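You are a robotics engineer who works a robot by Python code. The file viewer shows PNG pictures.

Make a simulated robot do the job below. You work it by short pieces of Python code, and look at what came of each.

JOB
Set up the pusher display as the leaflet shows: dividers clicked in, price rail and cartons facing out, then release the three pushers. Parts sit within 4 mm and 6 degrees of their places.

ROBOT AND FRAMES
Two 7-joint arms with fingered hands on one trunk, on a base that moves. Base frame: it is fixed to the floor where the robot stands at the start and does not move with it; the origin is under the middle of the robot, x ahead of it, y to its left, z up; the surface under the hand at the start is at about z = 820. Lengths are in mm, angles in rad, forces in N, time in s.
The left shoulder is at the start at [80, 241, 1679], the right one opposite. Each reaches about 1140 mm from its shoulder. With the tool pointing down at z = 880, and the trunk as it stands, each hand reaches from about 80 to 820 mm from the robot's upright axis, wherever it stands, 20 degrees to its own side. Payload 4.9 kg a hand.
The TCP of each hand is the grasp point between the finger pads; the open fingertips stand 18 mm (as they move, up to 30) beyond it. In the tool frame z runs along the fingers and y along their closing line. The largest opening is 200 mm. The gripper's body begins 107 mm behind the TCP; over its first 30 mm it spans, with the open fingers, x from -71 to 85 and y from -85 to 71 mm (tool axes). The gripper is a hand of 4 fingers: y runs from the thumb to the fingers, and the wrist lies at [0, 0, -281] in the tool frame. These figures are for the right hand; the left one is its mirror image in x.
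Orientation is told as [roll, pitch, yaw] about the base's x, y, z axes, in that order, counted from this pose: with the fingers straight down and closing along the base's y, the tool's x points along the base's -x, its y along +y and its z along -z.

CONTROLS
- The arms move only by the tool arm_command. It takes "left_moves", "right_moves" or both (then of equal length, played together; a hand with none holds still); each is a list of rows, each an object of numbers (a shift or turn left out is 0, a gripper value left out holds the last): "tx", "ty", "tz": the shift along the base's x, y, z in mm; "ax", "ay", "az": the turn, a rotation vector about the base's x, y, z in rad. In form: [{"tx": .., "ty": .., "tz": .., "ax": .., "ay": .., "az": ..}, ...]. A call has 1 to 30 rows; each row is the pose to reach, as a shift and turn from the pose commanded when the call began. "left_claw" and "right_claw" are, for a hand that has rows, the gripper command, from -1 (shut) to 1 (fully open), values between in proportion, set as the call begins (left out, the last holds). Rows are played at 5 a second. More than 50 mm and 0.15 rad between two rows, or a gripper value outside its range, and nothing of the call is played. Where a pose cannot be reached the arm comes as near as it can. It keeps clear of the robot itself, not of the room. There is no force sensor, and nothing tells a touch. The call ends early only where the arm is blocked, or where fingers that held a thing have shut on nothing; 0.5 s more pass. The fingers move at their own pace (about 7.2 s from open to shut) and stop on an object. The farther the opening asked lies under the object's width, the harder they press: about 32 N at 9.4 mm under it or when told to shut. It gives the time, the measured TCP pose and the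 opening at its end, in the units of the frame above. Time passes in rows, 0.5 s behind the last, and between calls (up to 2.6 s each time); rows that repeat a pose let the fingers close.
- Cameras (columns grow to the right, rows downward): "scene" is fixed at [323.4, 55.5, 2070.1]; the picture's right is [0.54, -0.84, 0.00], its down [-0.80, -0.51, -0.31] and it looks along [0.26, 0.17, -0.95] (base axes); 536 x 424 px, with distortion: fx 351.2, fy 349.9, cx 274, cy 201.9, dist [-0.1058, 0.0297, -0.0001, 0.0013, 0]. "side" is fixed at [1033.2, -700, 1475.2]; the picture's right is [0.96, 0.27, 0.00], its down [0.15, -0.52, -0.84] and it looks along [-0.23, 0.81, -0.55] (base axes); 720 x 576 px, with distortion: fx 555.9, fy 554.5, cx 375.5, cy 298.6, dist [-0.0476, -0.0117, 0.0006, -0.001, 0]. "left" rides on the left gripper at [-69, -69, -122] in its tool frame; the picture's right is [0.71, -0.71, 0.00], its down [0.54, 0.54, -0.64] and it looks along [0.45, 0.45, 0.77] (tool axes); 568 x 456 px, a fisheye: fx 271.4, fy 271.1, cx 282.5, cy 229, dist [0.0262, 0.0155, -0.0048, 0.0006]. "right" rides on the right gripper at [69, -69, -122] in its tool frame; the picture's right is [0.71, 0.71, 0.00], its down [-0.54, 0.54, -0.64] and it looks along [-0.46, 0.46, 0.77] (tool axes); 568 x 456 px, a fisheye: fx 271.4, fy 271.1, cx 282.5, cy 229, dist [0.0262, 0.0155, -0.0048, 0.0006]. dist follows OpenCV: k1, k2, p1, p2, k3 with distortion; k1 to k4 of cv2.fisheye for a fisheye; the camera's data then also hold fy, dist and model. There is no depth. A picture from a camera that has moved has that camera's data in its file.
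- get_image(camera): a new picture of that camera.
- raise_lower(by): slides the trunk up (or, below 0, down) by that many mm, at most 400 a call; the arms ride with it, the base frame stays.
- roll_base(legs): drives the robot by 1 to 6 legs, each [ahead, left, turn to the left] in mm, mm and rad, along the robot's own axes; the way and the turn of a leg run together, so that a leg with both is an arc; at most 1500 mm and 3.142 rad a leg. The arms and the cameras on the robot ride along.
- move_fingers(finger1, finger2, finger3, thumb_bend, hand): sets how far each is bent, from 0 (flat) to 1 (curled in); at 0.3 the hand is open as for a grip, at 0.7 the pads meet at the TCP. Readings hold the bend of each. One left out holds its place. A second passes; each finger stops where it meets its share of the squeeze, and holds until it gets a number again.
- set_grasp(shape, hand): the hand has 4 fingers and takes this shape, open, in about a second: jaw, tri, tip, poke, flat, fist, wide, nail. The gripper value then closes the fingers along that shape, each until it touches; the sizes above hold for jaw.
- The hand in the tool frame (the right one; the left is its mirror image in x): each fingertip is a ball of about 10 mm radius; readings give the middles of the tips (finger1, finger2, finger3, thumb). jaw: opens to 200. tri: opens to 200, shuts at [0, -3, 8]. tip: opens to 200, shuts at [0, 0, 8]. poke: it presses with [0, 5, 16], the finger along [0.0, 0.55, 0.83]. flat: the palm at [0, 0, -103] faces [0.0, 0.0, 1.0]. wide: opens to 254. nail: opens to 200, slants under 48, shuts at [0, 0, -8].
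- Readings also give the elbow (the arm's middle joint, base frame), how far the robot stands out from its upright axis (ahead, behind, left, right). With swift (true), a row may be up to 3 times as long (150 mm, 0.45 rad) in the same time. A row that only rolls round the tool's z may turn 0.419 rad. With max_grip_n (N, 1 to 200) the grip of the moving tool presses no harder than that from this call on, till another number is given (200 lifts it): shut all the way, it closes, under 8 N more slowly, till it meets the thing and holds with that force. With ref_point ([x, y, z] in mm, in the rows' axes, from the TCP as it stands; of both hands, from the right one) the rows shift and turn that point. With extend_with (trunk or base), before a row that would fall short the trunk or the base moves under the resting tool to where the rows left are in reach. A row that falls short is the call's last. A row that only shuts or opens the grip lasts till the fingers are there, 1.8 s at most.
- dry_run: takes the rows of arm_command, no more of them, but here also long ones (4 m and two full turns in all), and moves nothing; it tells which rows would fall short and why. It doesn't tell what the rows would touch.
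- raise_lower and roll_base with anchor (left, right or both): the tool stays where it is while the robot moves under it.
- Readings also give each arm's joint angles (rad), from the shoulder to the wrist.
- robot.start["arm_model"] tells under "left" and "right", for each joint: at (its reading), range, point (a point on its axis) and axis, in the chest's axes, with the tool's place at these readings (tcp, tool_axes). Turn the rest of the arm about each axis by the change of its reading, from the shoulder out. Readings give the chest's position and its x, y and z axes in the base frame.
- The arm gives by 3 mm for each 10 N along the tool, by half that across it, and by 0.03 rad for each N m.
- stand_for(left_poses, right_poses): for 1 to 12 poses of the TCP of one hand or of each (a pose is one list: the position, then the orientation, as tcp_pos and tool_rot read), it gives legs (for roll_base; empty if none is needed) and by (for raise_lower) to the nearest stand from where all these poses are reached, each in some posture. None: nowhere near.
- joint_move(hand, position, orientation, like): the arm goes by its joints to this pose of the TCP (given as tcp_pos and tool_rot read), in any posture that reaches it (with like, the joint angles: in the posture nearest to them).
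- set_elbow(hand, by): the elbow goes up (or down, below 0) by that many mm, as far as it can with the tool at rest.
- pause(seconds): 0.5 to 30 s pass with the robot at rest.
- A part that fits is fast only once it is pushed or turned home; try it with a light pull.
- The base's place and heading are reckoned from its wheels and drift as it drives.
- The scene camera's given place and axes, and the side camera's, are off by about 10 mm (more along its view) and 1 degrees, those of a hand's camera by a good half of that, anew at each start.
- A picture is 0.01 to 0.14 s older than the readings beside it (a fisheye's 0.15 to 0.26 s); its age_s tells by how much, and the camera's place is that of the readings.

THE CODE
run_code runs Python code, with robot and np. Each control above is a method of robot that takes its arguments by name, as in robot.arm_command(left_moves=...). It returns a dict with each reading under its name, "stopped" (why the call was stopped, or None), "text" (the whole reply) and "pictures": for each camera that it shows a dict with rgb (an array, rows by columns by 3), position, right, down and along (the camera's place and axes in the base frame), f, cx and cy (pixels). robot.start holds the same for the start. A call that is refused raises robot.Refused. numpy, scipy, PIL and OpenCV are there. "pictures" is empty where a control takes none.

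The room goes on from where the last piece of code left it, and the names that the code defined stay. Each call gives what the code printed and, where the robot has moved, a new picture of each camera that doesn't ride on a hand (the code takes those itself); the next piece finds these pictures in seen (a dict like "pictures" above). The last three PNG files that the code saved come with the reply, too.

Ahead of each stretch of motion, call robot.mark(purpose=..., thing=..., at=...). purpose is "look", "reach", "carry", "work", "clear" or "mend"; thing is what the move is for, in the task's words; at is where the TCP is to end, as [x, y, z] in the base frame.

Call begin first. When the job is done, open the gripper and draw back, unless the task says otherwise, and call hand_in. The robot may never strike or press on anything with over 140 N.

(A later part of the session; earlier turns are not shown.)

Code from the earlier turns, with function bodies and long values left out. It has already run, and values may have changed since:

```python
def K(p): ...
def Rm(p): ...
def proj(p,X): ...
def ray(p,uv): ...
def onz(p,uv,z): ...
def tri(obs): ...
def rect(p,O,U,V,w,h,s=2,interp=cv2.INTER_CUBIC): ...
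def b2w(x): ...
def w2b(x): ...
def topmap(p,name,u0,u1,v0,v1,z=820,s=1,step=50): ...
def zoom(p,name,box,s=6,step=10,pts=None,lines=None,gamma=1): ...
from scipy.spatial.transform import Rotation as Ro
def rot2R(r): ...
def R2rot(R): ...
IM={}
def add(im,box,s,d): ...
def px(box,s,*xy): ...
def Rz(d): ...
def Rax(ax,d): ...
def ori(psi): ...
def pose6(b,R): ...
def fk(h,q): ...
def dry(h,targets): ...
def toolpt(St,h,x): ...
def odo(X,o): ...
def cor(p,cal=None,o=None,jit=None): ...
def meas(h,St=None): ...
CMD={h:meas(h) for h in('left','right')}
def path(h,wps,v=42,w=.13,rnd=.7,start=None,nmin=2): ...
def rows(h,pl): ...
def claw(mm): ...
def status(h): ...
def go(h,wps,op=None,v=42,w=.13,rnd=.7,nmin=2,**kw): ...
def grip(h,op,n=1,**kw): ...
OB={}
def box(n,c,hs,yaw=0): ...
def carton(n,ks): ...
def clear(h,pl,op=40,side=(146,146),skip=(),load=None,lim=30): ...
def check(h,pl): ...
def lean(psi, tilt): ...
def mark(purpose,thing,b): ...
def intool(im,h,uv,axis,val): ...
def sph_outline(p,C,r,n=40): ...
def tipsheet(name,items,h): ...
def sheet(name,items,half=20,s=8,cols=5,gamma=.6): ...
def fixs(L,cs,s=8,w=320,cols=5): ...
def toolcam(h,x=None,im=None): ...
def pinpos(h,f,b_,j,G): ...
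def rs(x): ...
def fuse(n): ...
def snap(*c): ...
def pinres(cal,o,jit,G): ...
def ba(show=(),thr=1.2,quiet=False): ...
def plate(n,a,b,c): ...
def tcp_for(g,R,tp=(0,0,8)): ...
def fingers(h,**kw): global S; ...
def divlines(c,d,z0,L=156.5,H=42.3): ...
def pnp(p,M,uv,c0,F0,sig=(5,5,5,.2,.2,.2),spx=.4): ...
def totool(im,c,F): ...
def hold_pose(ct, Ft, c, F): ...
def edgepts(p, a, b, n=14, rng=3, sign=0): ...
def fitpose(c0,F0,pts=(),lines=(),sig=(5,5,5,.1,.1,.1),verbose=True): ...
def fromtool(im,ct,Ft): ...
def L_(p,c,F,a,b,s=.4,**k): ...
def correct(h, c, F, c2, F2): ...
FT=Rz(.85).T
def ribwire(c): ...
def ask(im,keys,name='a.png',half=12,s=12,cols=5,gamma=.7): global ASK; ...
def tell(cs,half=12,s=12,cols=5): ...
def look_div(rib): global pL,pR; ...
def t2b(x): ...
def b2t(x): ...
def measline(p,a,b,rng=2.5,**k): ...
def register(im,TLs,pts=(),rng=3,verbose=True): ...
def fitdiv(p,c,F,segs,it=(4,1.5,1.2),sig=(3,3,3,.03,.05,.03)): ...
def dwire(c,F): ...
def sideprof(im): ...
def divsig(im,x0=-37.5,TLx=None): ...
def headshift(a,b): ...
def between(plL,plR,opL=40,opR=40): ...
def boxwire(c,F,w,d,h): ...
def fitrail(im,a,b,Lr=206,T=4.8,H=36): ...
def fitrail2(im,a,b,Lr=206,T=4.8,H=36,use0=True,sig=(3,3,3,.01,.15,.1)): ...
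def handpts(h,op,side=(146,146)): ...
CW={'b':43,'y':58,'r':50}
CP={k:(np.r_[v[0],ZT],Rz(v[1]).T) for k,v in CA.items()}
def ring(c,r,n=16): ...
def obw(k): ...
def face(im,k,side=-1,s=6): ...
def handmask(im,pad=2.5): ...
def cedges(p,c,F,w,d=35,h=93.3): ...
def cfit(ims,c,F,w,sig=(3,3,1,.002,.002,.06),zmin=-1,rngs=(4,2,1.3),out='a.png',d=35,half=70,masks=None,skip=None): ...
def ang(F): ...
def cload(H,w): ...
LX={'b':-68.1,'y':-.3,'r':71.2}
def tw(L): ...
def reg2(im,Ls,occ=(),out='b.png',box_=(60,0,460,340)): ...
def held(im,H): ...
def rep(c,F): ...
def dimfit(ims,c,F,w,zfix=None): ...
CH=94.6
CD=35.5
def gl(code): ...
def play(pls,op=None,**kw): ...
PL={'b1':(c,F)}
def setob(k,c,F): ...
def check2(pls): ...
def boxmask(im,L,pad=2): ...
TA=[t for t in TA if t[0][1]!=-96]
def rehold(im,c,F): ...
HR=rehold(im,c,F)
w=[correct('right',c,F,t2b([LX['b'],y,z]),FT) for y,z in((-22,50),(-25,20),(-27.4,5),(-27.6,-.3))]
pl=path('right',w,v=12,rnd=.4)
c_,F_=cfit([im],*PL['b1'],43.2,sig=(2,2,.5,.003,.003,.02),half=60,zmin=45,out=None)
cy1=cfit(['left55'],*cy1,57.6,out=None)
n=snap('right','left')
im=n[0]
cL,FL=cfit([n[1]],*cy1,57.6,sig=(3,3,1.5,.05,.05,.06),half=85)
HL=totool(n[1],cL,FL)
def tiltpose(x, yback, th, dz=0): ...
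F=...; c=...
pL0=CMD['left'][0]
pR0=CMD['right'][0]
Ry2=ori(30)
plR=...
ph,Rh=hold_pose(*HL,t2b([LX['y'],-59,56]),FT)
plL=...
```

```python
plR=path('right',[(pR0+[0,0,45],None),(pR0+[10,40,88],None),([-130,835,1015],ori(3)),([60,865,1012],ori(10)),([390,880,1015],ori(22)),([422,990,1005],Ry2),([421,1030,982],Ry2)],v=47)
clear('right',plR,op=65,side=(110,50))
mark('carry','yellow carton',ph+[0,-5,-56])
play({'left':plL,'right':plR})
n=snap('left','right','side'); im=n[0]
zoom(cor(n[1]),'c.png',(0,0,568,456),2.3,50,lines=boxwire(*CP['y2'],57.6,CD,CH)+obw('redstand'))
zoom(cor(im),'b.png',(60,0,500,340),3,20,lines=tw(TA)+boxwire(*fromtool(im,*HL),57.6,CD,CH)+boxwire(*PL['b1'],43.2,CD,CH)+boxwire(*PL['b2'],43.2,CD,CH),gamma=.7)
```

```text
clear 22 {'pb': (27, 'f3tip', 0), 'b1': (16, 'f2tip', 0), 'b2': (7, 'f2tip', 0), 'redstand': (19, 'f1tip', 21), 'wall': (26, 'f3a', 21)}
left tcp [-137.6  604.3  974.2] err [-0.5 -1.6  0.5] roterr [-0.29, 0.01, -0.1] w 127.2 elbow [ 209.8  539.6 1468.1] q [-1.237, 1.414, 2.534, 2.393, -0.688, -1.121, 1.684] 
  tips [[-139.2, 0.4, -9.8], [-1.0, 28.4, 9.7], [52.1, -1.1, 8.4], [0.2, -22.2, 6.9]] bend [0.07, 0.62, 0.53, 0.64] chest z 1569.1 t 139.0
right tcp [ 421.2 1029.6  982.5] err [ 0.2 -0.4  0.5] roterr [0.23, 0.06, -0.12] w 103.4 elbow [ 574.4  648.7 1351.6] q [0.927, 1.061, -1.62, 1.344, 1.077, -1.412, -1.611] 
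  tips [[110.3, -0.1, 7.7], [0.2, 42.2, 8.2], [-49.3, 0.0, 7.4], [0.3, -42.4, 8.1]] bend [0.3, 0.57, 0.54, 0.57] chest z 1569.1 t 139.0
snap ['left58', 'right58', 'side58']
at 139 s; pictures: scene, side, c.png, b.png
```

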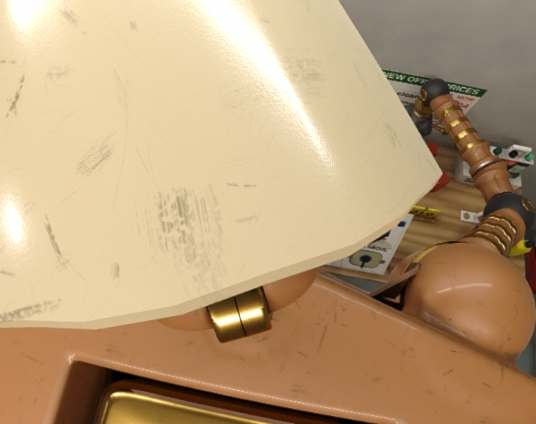

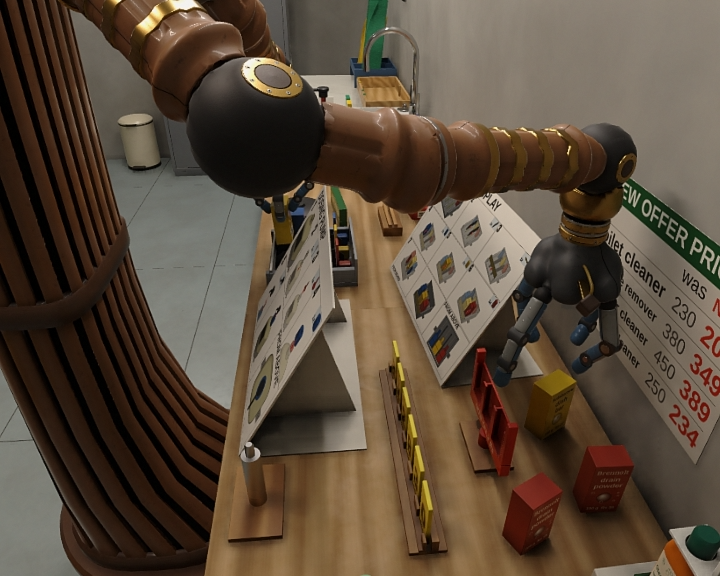

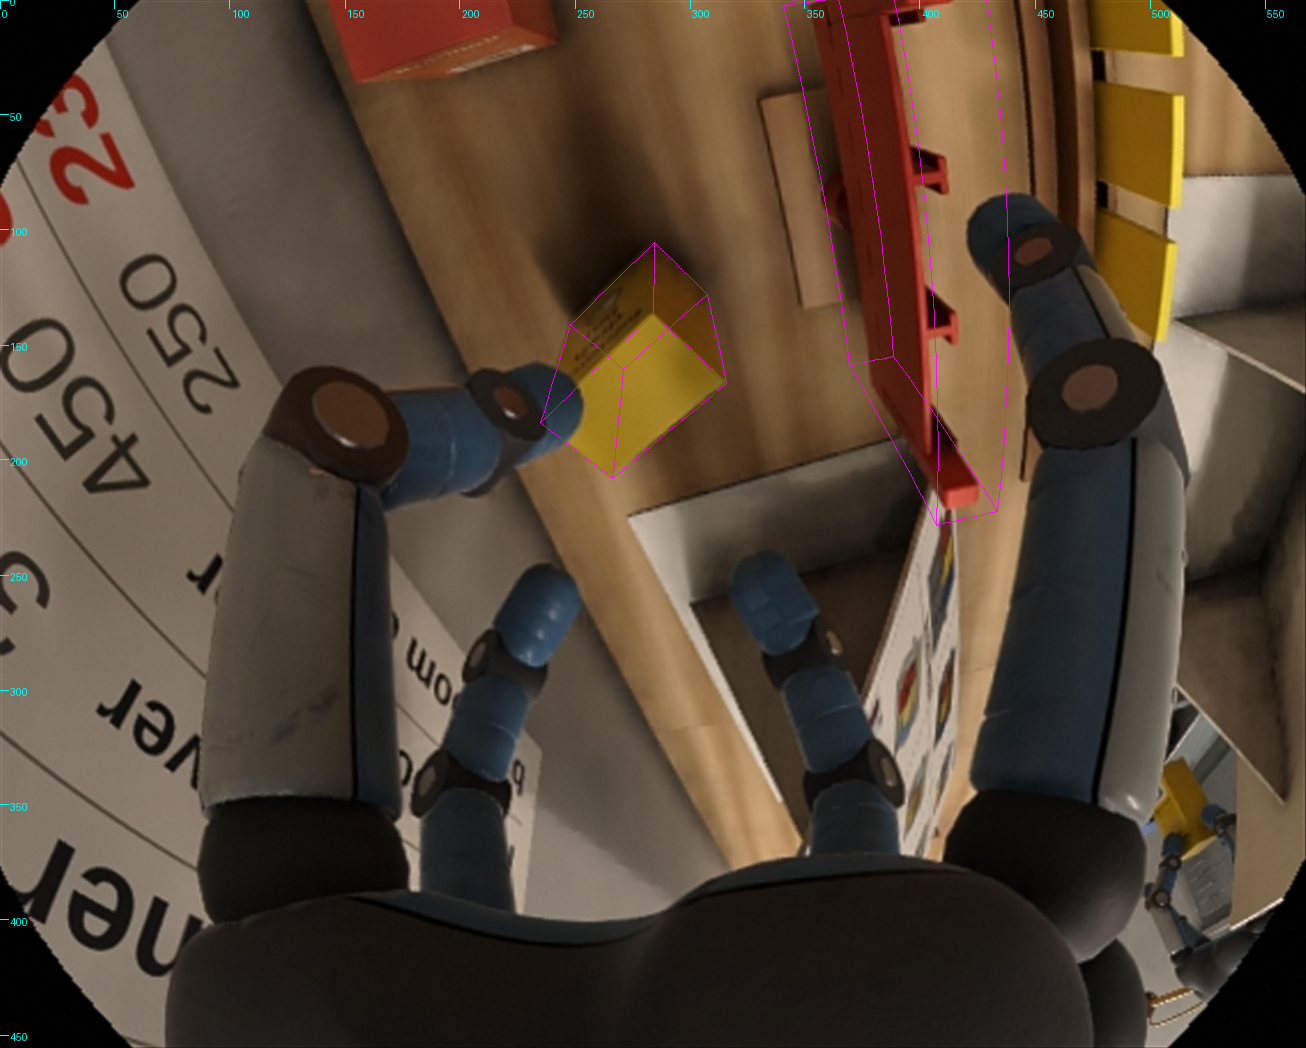

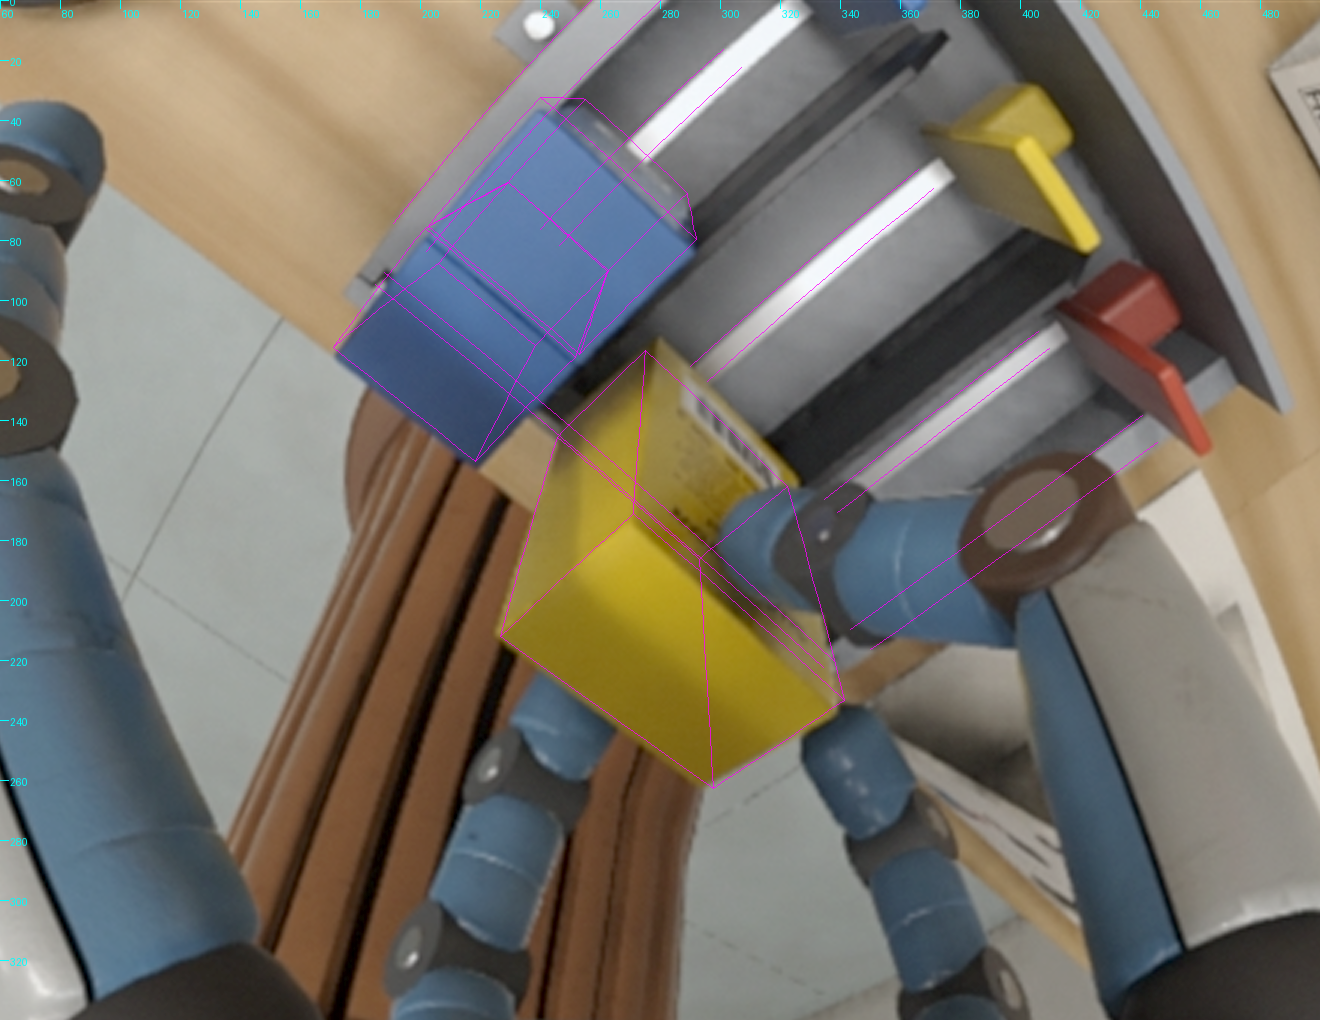

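```python
def toplines(k):
    c,F=PL[k]; w=CW[k[0]]/2; d=CD/2; P_=[b2t(c+np.array([x*w,y*d,CH])@F) for x,y in((-1,-1),(1,-1),(1,1),(-1,1))]
    return [(P_[i]*.92+P_[(i+1)%4]*.08,P_[i]*.08+P_[(i+1)%4]*.92) for i in range(4)]
c,F=fromtool(im,*HL)
Q=Ro.from_rotvec(np.radians(3)*FT[0]).as_matrix(); g=c+F[2]*80; c=g+Q@(c-g); F=F@Q.T; HL=totool(im,c,F)
segs=[((4,-10,.2),(4,50,.2)),((-4,-10,.2),(-4,50,.2)),((67.4,-25,.2),(67.4,50,.2)),((75.4,-25,.2),(75.4,50,.2)),((-64,0,.2),(-64,45,.2)),((-72,0,.2),(-72,40,.2)),((-105.5,-70,32),(-105.5,5,32)),((100,42,32),(100,60,32))]+[toplines('b1')[i] for i in(0,1)]+[toplines('b2')[i] for i in(1,2,3)]
p=register(im,segs)
c,F=cfit([im],*held(im,HL),57.6,sig=(3,3,1.5,.03,.03,.03),half=85); rep(c,F); HL=rehold(im,c,F)
zoom(p,'b.png',(160,0,500,270),4,20,lines=tw(segs)+tw(TA[8:10]),gamma=.7)
```

```text
reg left58 [-1.7  1.  -1.3] [-0.07, 0.1, 0.18] [1.7 0.9 0.7 1.  2.4 0.6 2.7 3.4 1.  1.4 2.1 2.5 1.4]
fit shift [-1.5  0.9  1. ] rot [ 0.8  0.6 -1.7] sd [0.2 0.2 0.3 0.1 0.1 0.2] res [1.4 2.2 1.7 2.  4.  1.3 1.2 2.1 3.3]
bottom [ -3.4 -55.1  56.5] top [ -2.8 -61.  151. ] yaw,tiltx,tilty [-1.8  0.4 -3.6]
at 139 s; pictures: a.png, b.png
```

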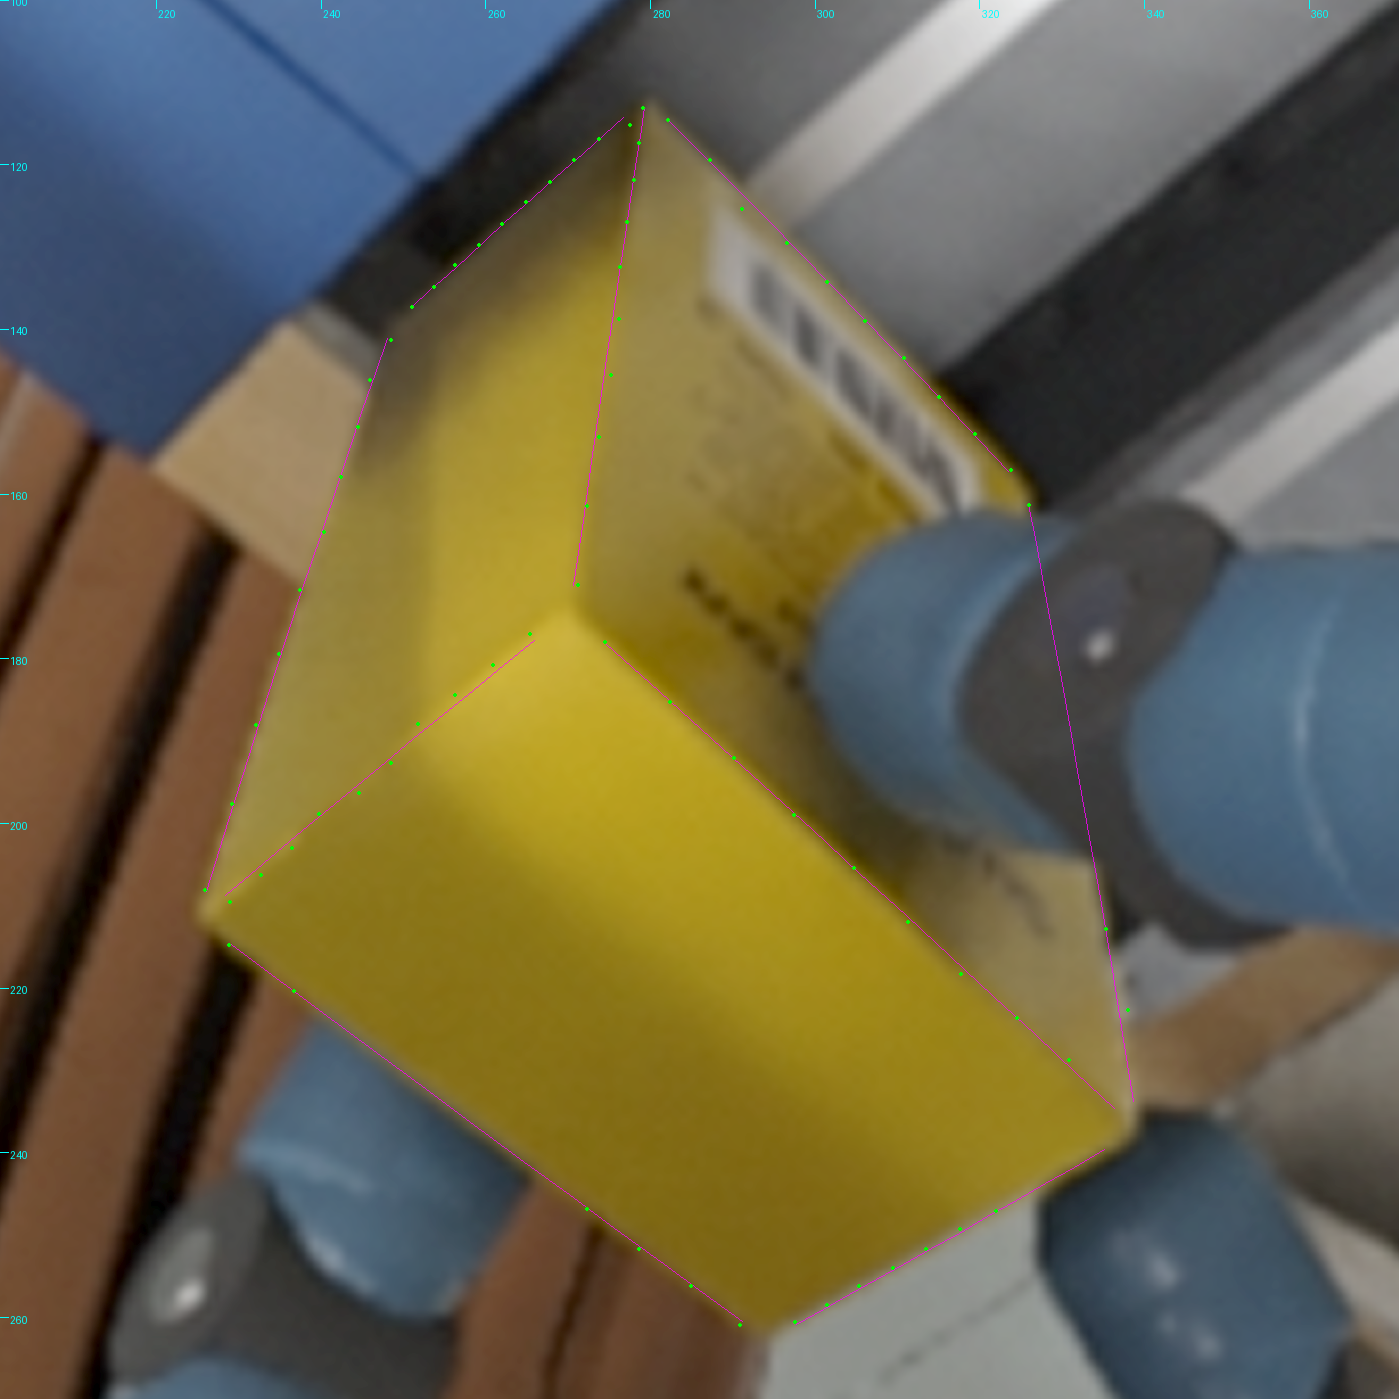

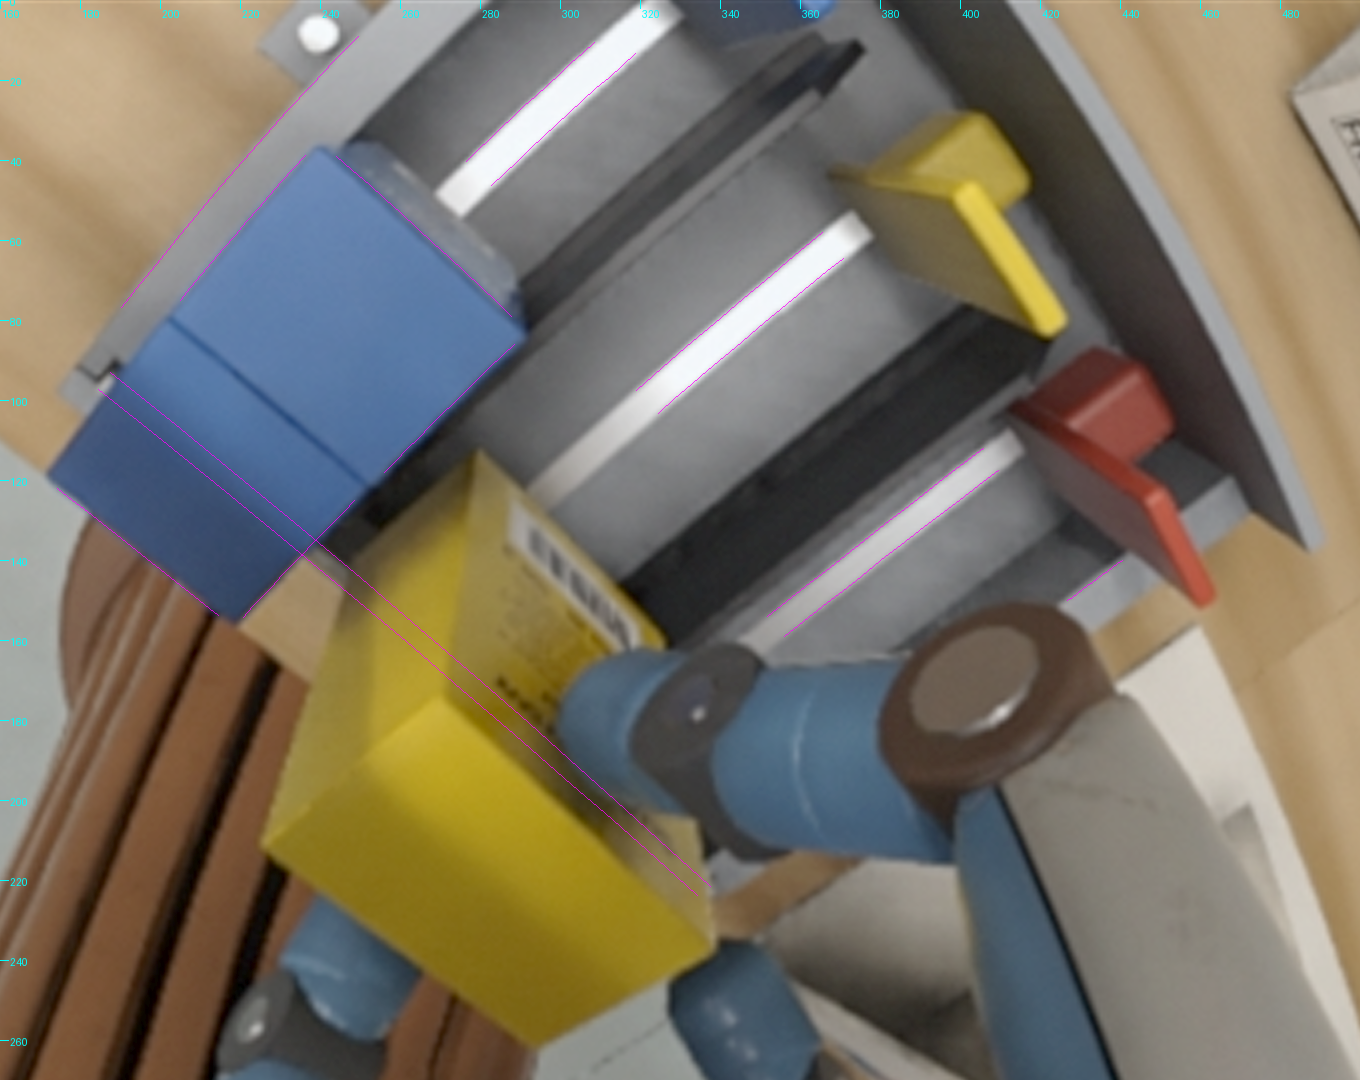

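```python
cy2=cfit(['right58'],*CP['y2'],57.6,half=60); print(cy2[0],ang(cy2[1])); print(w2b(IM['right58']['tcp'])-CMD['right'][0])
pr=cor('right58')
uv=px((0,0),2.3,(310,0),(400,215),(470,362),(640,690),(735,868)); print(w2b(onz(pr,uv,817.5)))
# poster's left lower corner and marks, against the side camera
zoom(pr,'b.png',(0,0,260,400),3.2,20,gamma=.7)
zoom(cor('side55'),'c.png',(560,150,720,480),4,20,gamma=.8)
```

```text
fit shift [ 0.3 -1.2 -0.6] rot [-0.1 -0.  -0.6] sd [0.2 0.2 0.5 0.1 0.1 0.3] res [1.5 1.1 0.8 1.9 0.7 0.4 3.8 2.1 0.5]
[ 423.9 1041.3  816.9] [119.4  -0.   -0. ]
[ 0.2 -0.1 -0.1]
[[ 615.  1134.4  817.5]
 [ 503.4 1133.5  817.5]
 [ 420.3 1131.2  817.5]
 [ 127.3 1123.6  817.5]
 [-329.9 1119.7  817.5]]
at 139 s; pictures: a.png, b.png, c.png
```

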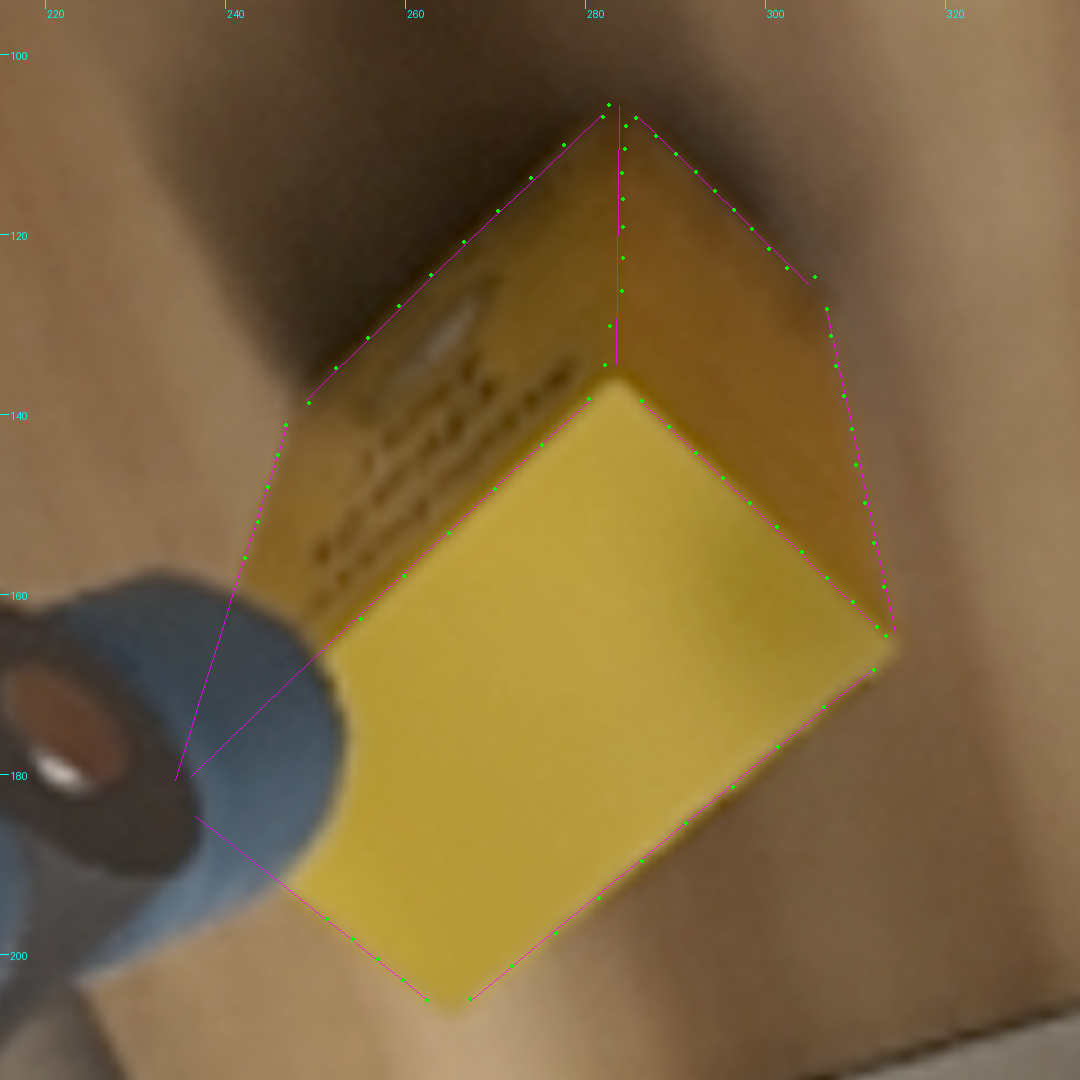

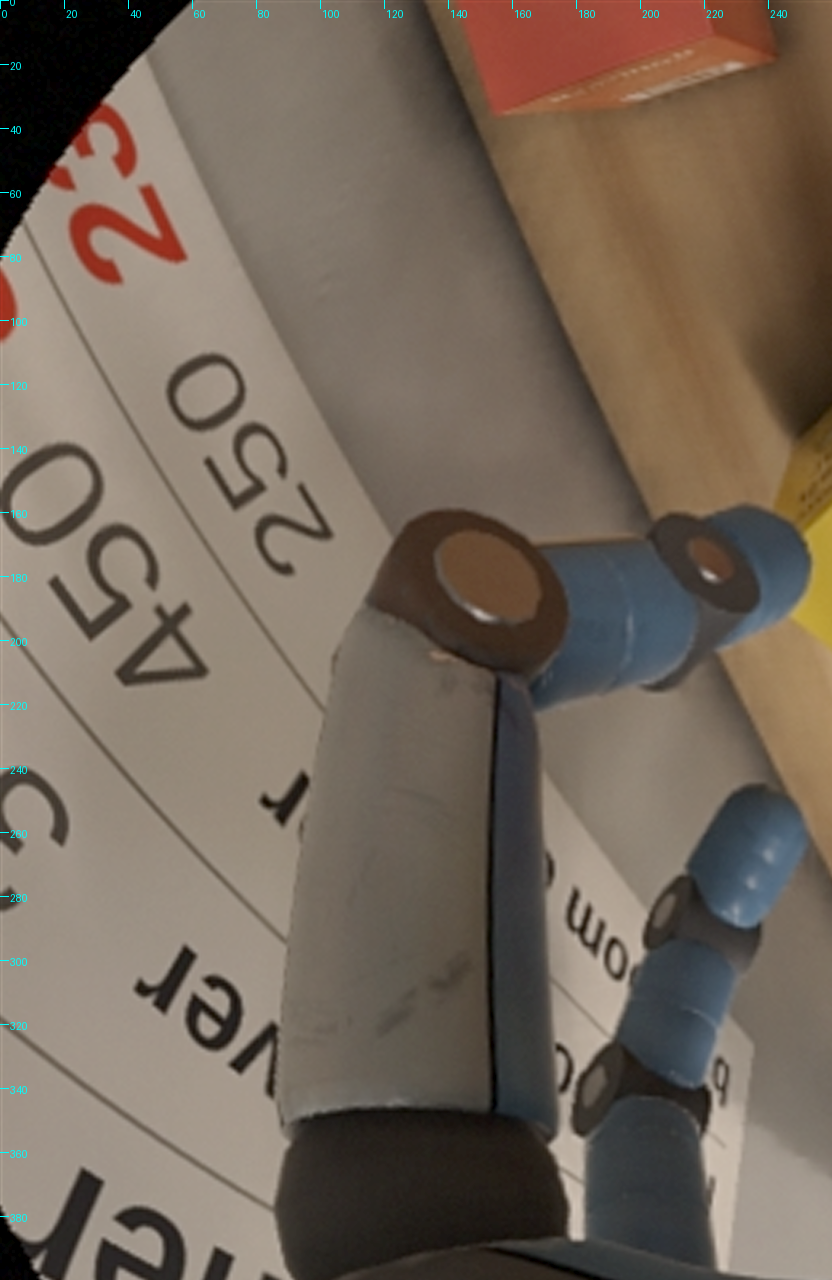

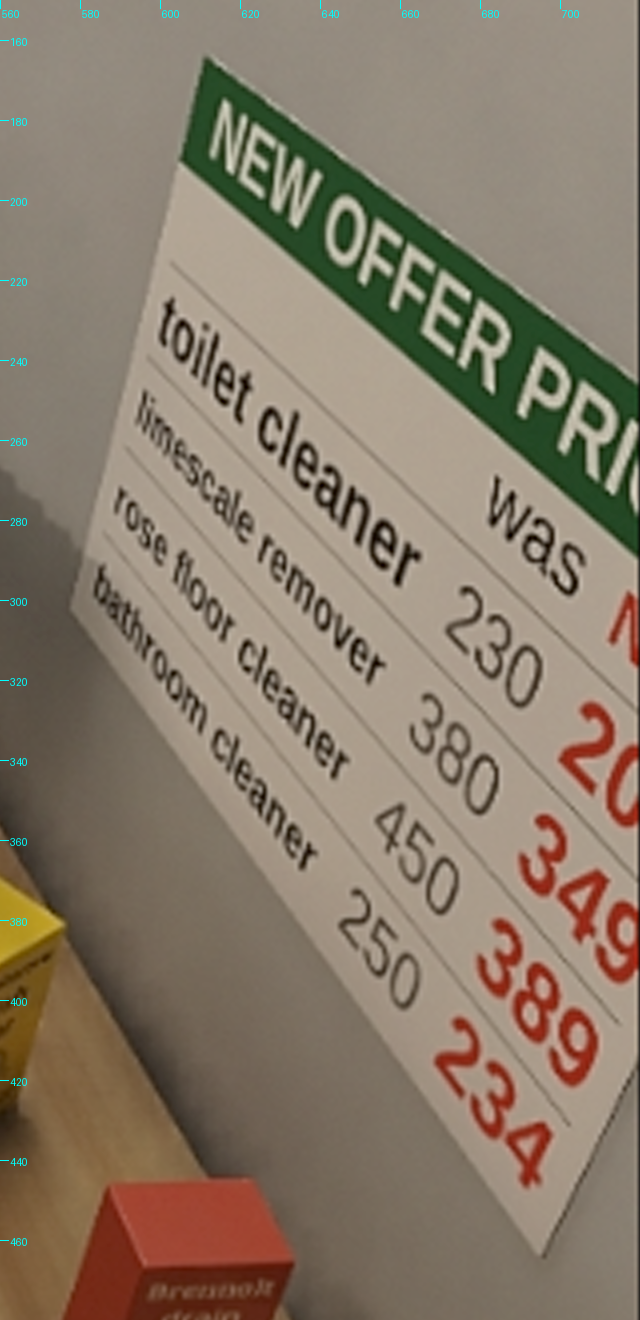

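```python
ps=cor('side55')
for u1,u2 in [((753,1043),(70,611)),((206,392),(404,981)),((52,494),(443,887)),((185,260),(433,1072)),((333,537),(340,938))]:
    r_=tri([(pr,px((0,0),3.2,u1)[0]),(ps,px((560,150),4,u2)[0])]); print(w2b(r_[0]),r_[1:])
Ry2=ori(29.4)
gR=cy2[0]+np.array([0,-1.8,CH-8.5+9])@cy2[1]+[0,0,.5]; print(gR)
plR=path('right',[(gR+[0,0,45],Ry2),(gR,Ry2)],v=14)
clear('right',plR,op=65,side=(54,50))
w=[correct('left',c,F,t2b([0,y,z]),FT) for y,z in((-58,48),(-60.5,28),(-63,6),(-63.6,0))]
plL=path('left',w,v=10,w=.035,rnd=.4); check2({'left':plL,'right':plR})
clear('left',plL,op=35,side=(140,52),skip=('y1',),load=cload(HL,58))
```

```text
[ 262.8 1134.8  945.2] ([array([ 0.5, -0.4]), array([ 0.4, -0.2])],)
[ 528.8 1136.6  973.8] ([array([ 0.7, -0.5]), array([ 0.3, -0.3])],)
[ 528.7 1137.2 1014.4] ([array([ 0.6, -0.7]), array([ 0.2, -0.3])],)
[ 554.6 1138.8  958.3] ([array([ 2.2, -1.4]), array([ 1.1, -0.7])],)
[ 488.5 1140.5  957.5] ([array([ 1.9, -1.5]), array([ 1. , -0.8])],)
[ 425.4 1042.1  912.5]
clear 7 {'wall': (14, 'f3a', 6), 'y2': (11, 'f3tip', 5), 'redstand': (22, 'f1a', 6)}
9 every row is in reach
left fingertips at the last pose, as now bent (base frame): [[451.0, 476.0, 927.0], [481.0, 338.0, 910.0], [528.0, 302.0, 910.0], [527.0, 358.0, 909.0]]
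right fingertips at the last pose, as now bent (base frame): [[1056.0, -93.0, 904.0], [1092.0, 19.0, 904.0], [1156.0, 31.0, 904.0], [1158.0, -34.0, 904.0]]
left max step 9.1 0.027
right max step 13.1 0.004
clear 9 {'rail': (2, 'load', 8), 'b1': (16, 'load', 0), 'b2': (17, 'load', 0), 'div1': (8, 'load', 7), 'div2': (5, 'load', 8), 'bench': (11, 'load', 8)}
at 139 s; pictures: scene, side
```

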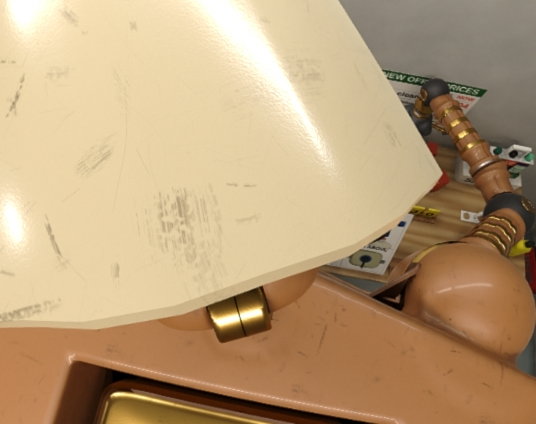

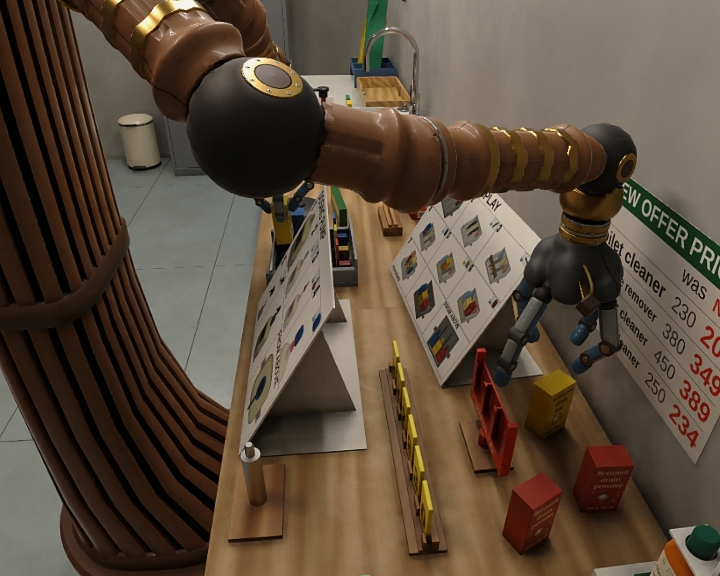

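```python
fingers('right',finger1=.53)
play({'left':plL})
n=snap('left'); im=n[0]
segs=[((4,-10,.2),(4,50,.2)),((-4,-10,.2),(-4,50,.2)),((75.4,-10,.2),(75.4,50,.2)),((-64,5,.2),(-64,45,.2)),((-72,5,.2),(-72,35,.2)),((-105.5,-10,32),(-105.5,0,32))]+[toplines('b1')[i] for i in(0,1,3)]+[toplines('b2')[i] for i in(1,2,3)]
p=register(im,segs)
c,F=cfit([im],*held(im,HL),57.6,sig=(2,2,1,.02,.02,.02),half=85,masks={im:boxmask(im,[(*PL['b1'],43,CD,CH),(*PL['b2'],43,CD,CH)])}); rep(c,F)
zoom(p,'b.png',(110,0,500,300),3.5,20,lines=tw(segs),gamma=.7)
```

```text
right tcp [ 421.4 1029.4  982.5] err [ 0.4 -0.6  0.5] roterr [0.23, 0.06, -0.12] w 73.3 elbow [ 574.4  648.7 1351.6] q [0.927, 1.061, -1.62, 1.344, 1.077, -1.412, -1.611] 
  tips [[76.4, 0.3, 15.6], [0.2, 42.2, 8.2], [-49.3, 0.0, 7.4], [0.3, -42.4, 8.1]] bend [0.42, 0.57, 0.54, 0.57] chest z 1569.1 t 140.2
left tcp [-134.4  600.7  917.7] err [-0.1 -2.4  0.6] roterr [-0.14, -0.08, -0.27] w 127.2 elbow [ 198.8  541.6 1425.7] q [-1.22, 1.323, 2.564, 2.248, -0.724, -1.091, 1.791] 
  tips [[-139.2, 0.4, -9.8], [-1.0, 28.4, 9.7], [52.1, -1.1, 8.4], [0.2, -22.2, 6.9]] bend [0.07, 0.62, 0.53, 0.64] chest z 1569.2 t 142.4
snap ['left59']
reg left59 [-1.8 -0.6 -2.2] [0.02, 0.25, 0.17] [1.2 1.8 5.3 2.8 3.  5.8 1.4 0.7 1.1 0.9 4.  1. ]
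fit shift [ 1.  -1.5 -0.1] rot [-0.6 -0.6 -0.2] sd [0.3 0.3 0.3 0.2 0.2 0.2] res [1.4 4.6 1.2 1.4 0.6 1.6 2. ]
bottom [  1.3 -66.6  -0.9] top [  0.4 -66.   93.7] yaw,tiltx,tilty [-0.2 -0.6  0.4]
at 142 s; pictures: scene, side, a.png, b.png
```

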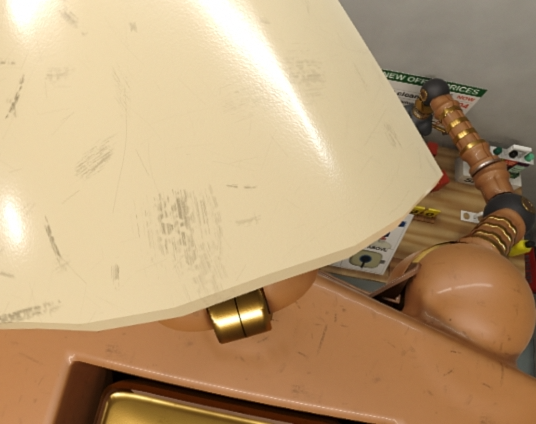

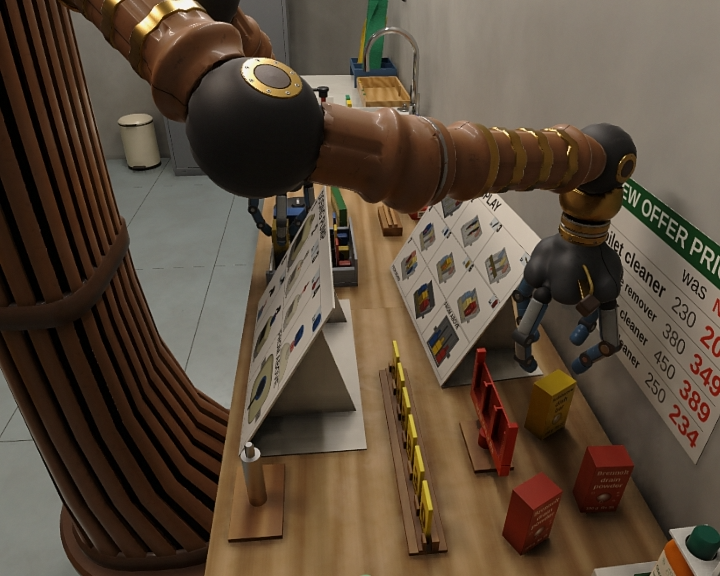

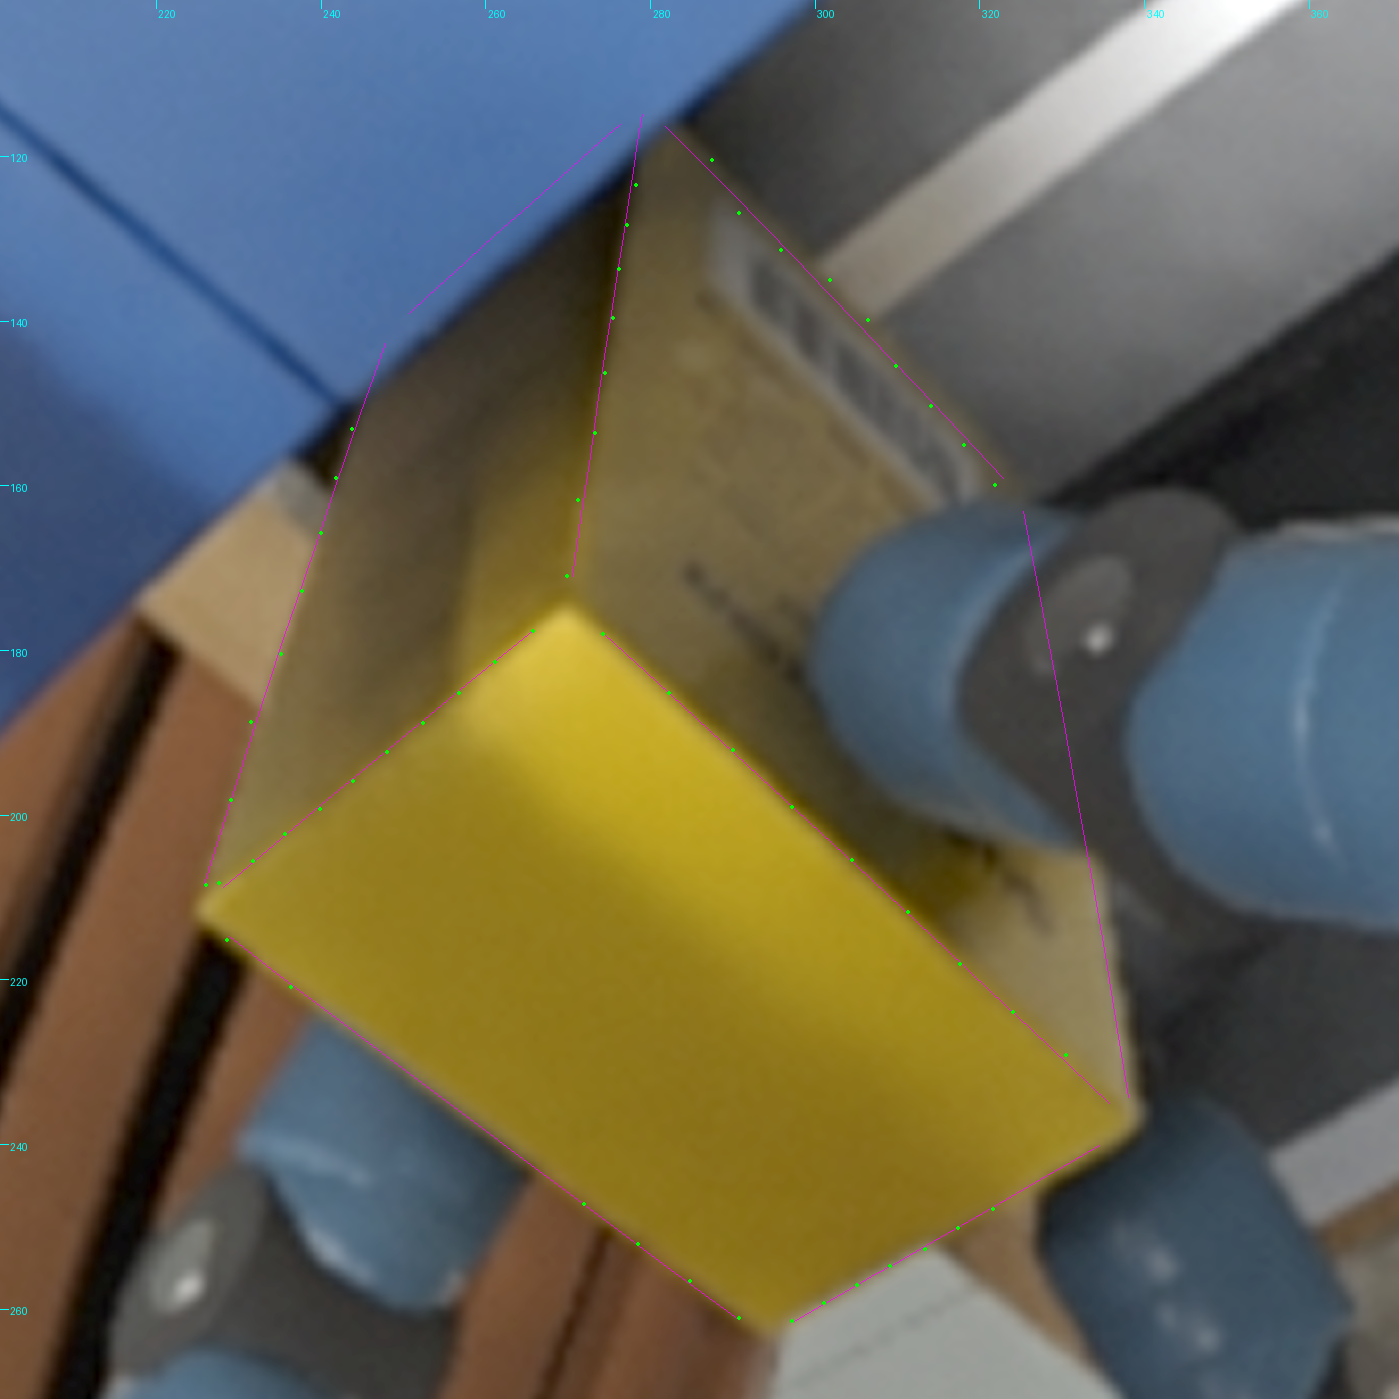

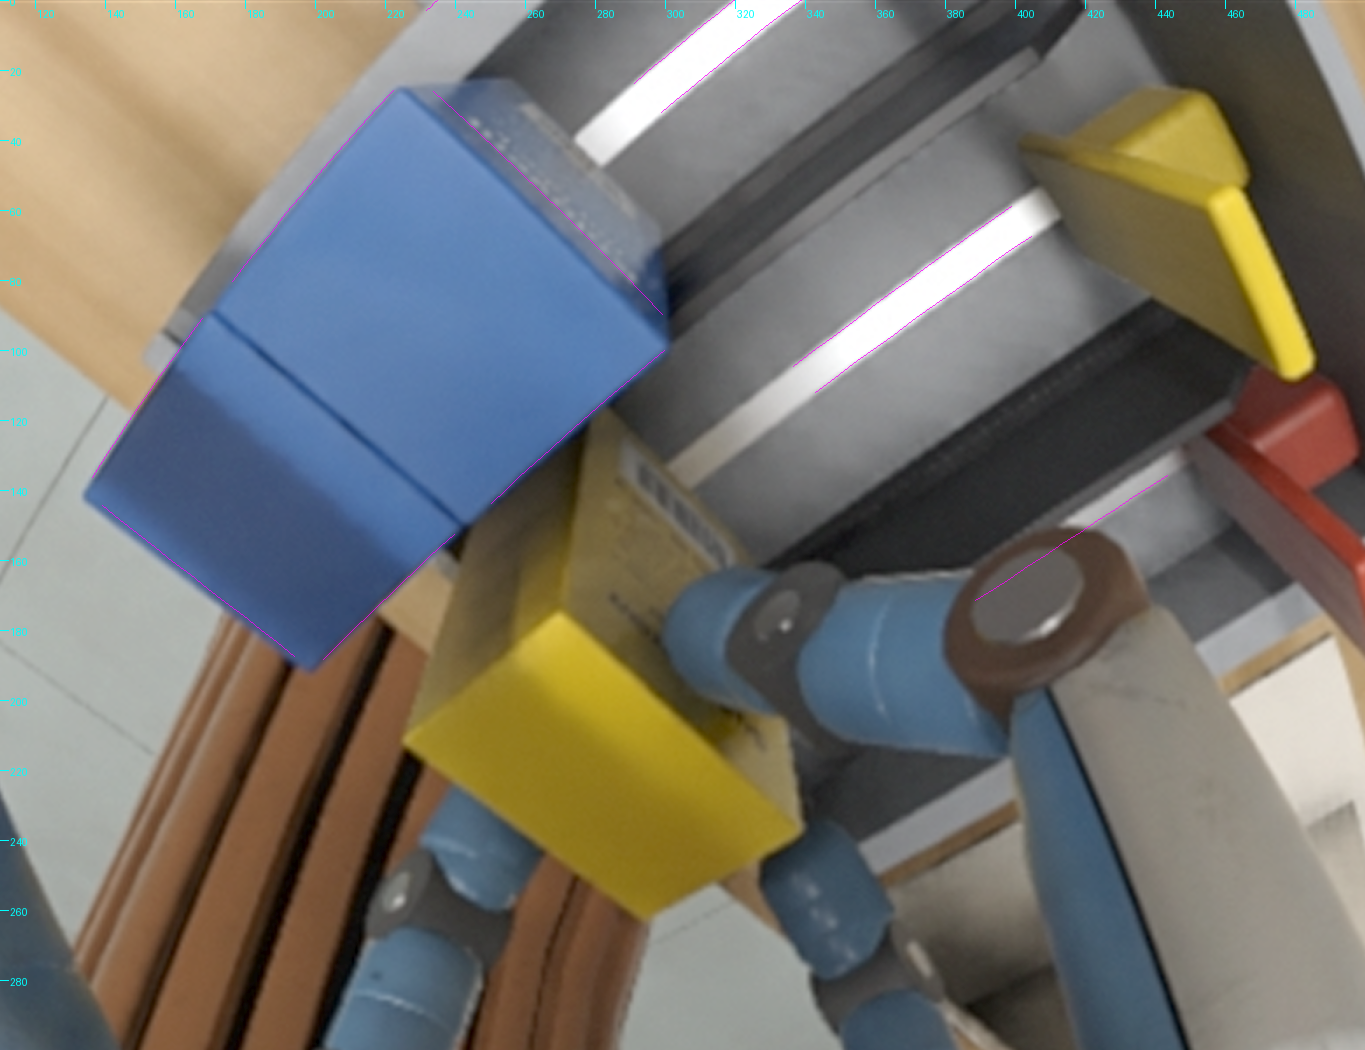

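```python
segs=[((4,-30,.2),(4,50,.2)),((-4,-30,.2),(-4,50,.2)),((75.4,35,.2),(75.4,52,.2)),((-64,-2,.2),(-64,40,.2)),((-72,-2,.2),(-72,30,.2))]+[toplines('b1')[i] for i in(0,1,3)]+[toplines('b2')[i] for i in(1,3)]
cb,Fb=PL['b2']; pts_=[(b2w(cb+np.array([x*21.6,y,CH])@Fb),px((110,0),3.5,uv)[0]) for x,y,uv in[(-1,CD/2,(400,88)),(1,CD/2,(668,349)),(-1,-18,(213,311)),(1,-18,(466,528))]]
p=register(im,segs,pts=pts_)
c,F=cfit([im],*held(im,HL),57.6,sig=(2,2,1,.02,.02,.02),half=85,out=None,masks={im:boxmask(im,[(*PL['b1'],43,CD,CH),(*PL['b2'],43,CD,CH)])}); rep(c,F); rep(*held(im,HL))
zoom(p,'b.png',(110,0,500,300),3.5,20,lines=tw(segs),pts=[x[0] for x in pts_],gamma=.7)
```

```text
reg left59 [-1.7  1.9 -1.9] [-0.15, 0.02, 0.02] [2.7 3.2 1.1 1.8 1.  1.9 0.3 1.5 2.  1.6 1.7 1.8 0.5 1.7]
fit shift [ 1.  -1.5 -0.1] rot [-0.6 -0.6 -0.2] sd [0.3 0.3 0.3 0.2 0.2 0.2] res [1.4 4.6 1.2 1.4 0.6 1.6 2. ]
bottom [  1.2 -65.3  -0.3] top [  0.4 -64.1  94.3] yaw,tiltx,tilty [-0.2 -0.5  0.7]
bottom [  0.2 -63.8  -0.2] top [  0.3 -63.7  94.4] yaw,tiltx,tilty [-0.   0.1  0. ]
at 142 s; pictures: b.png
```

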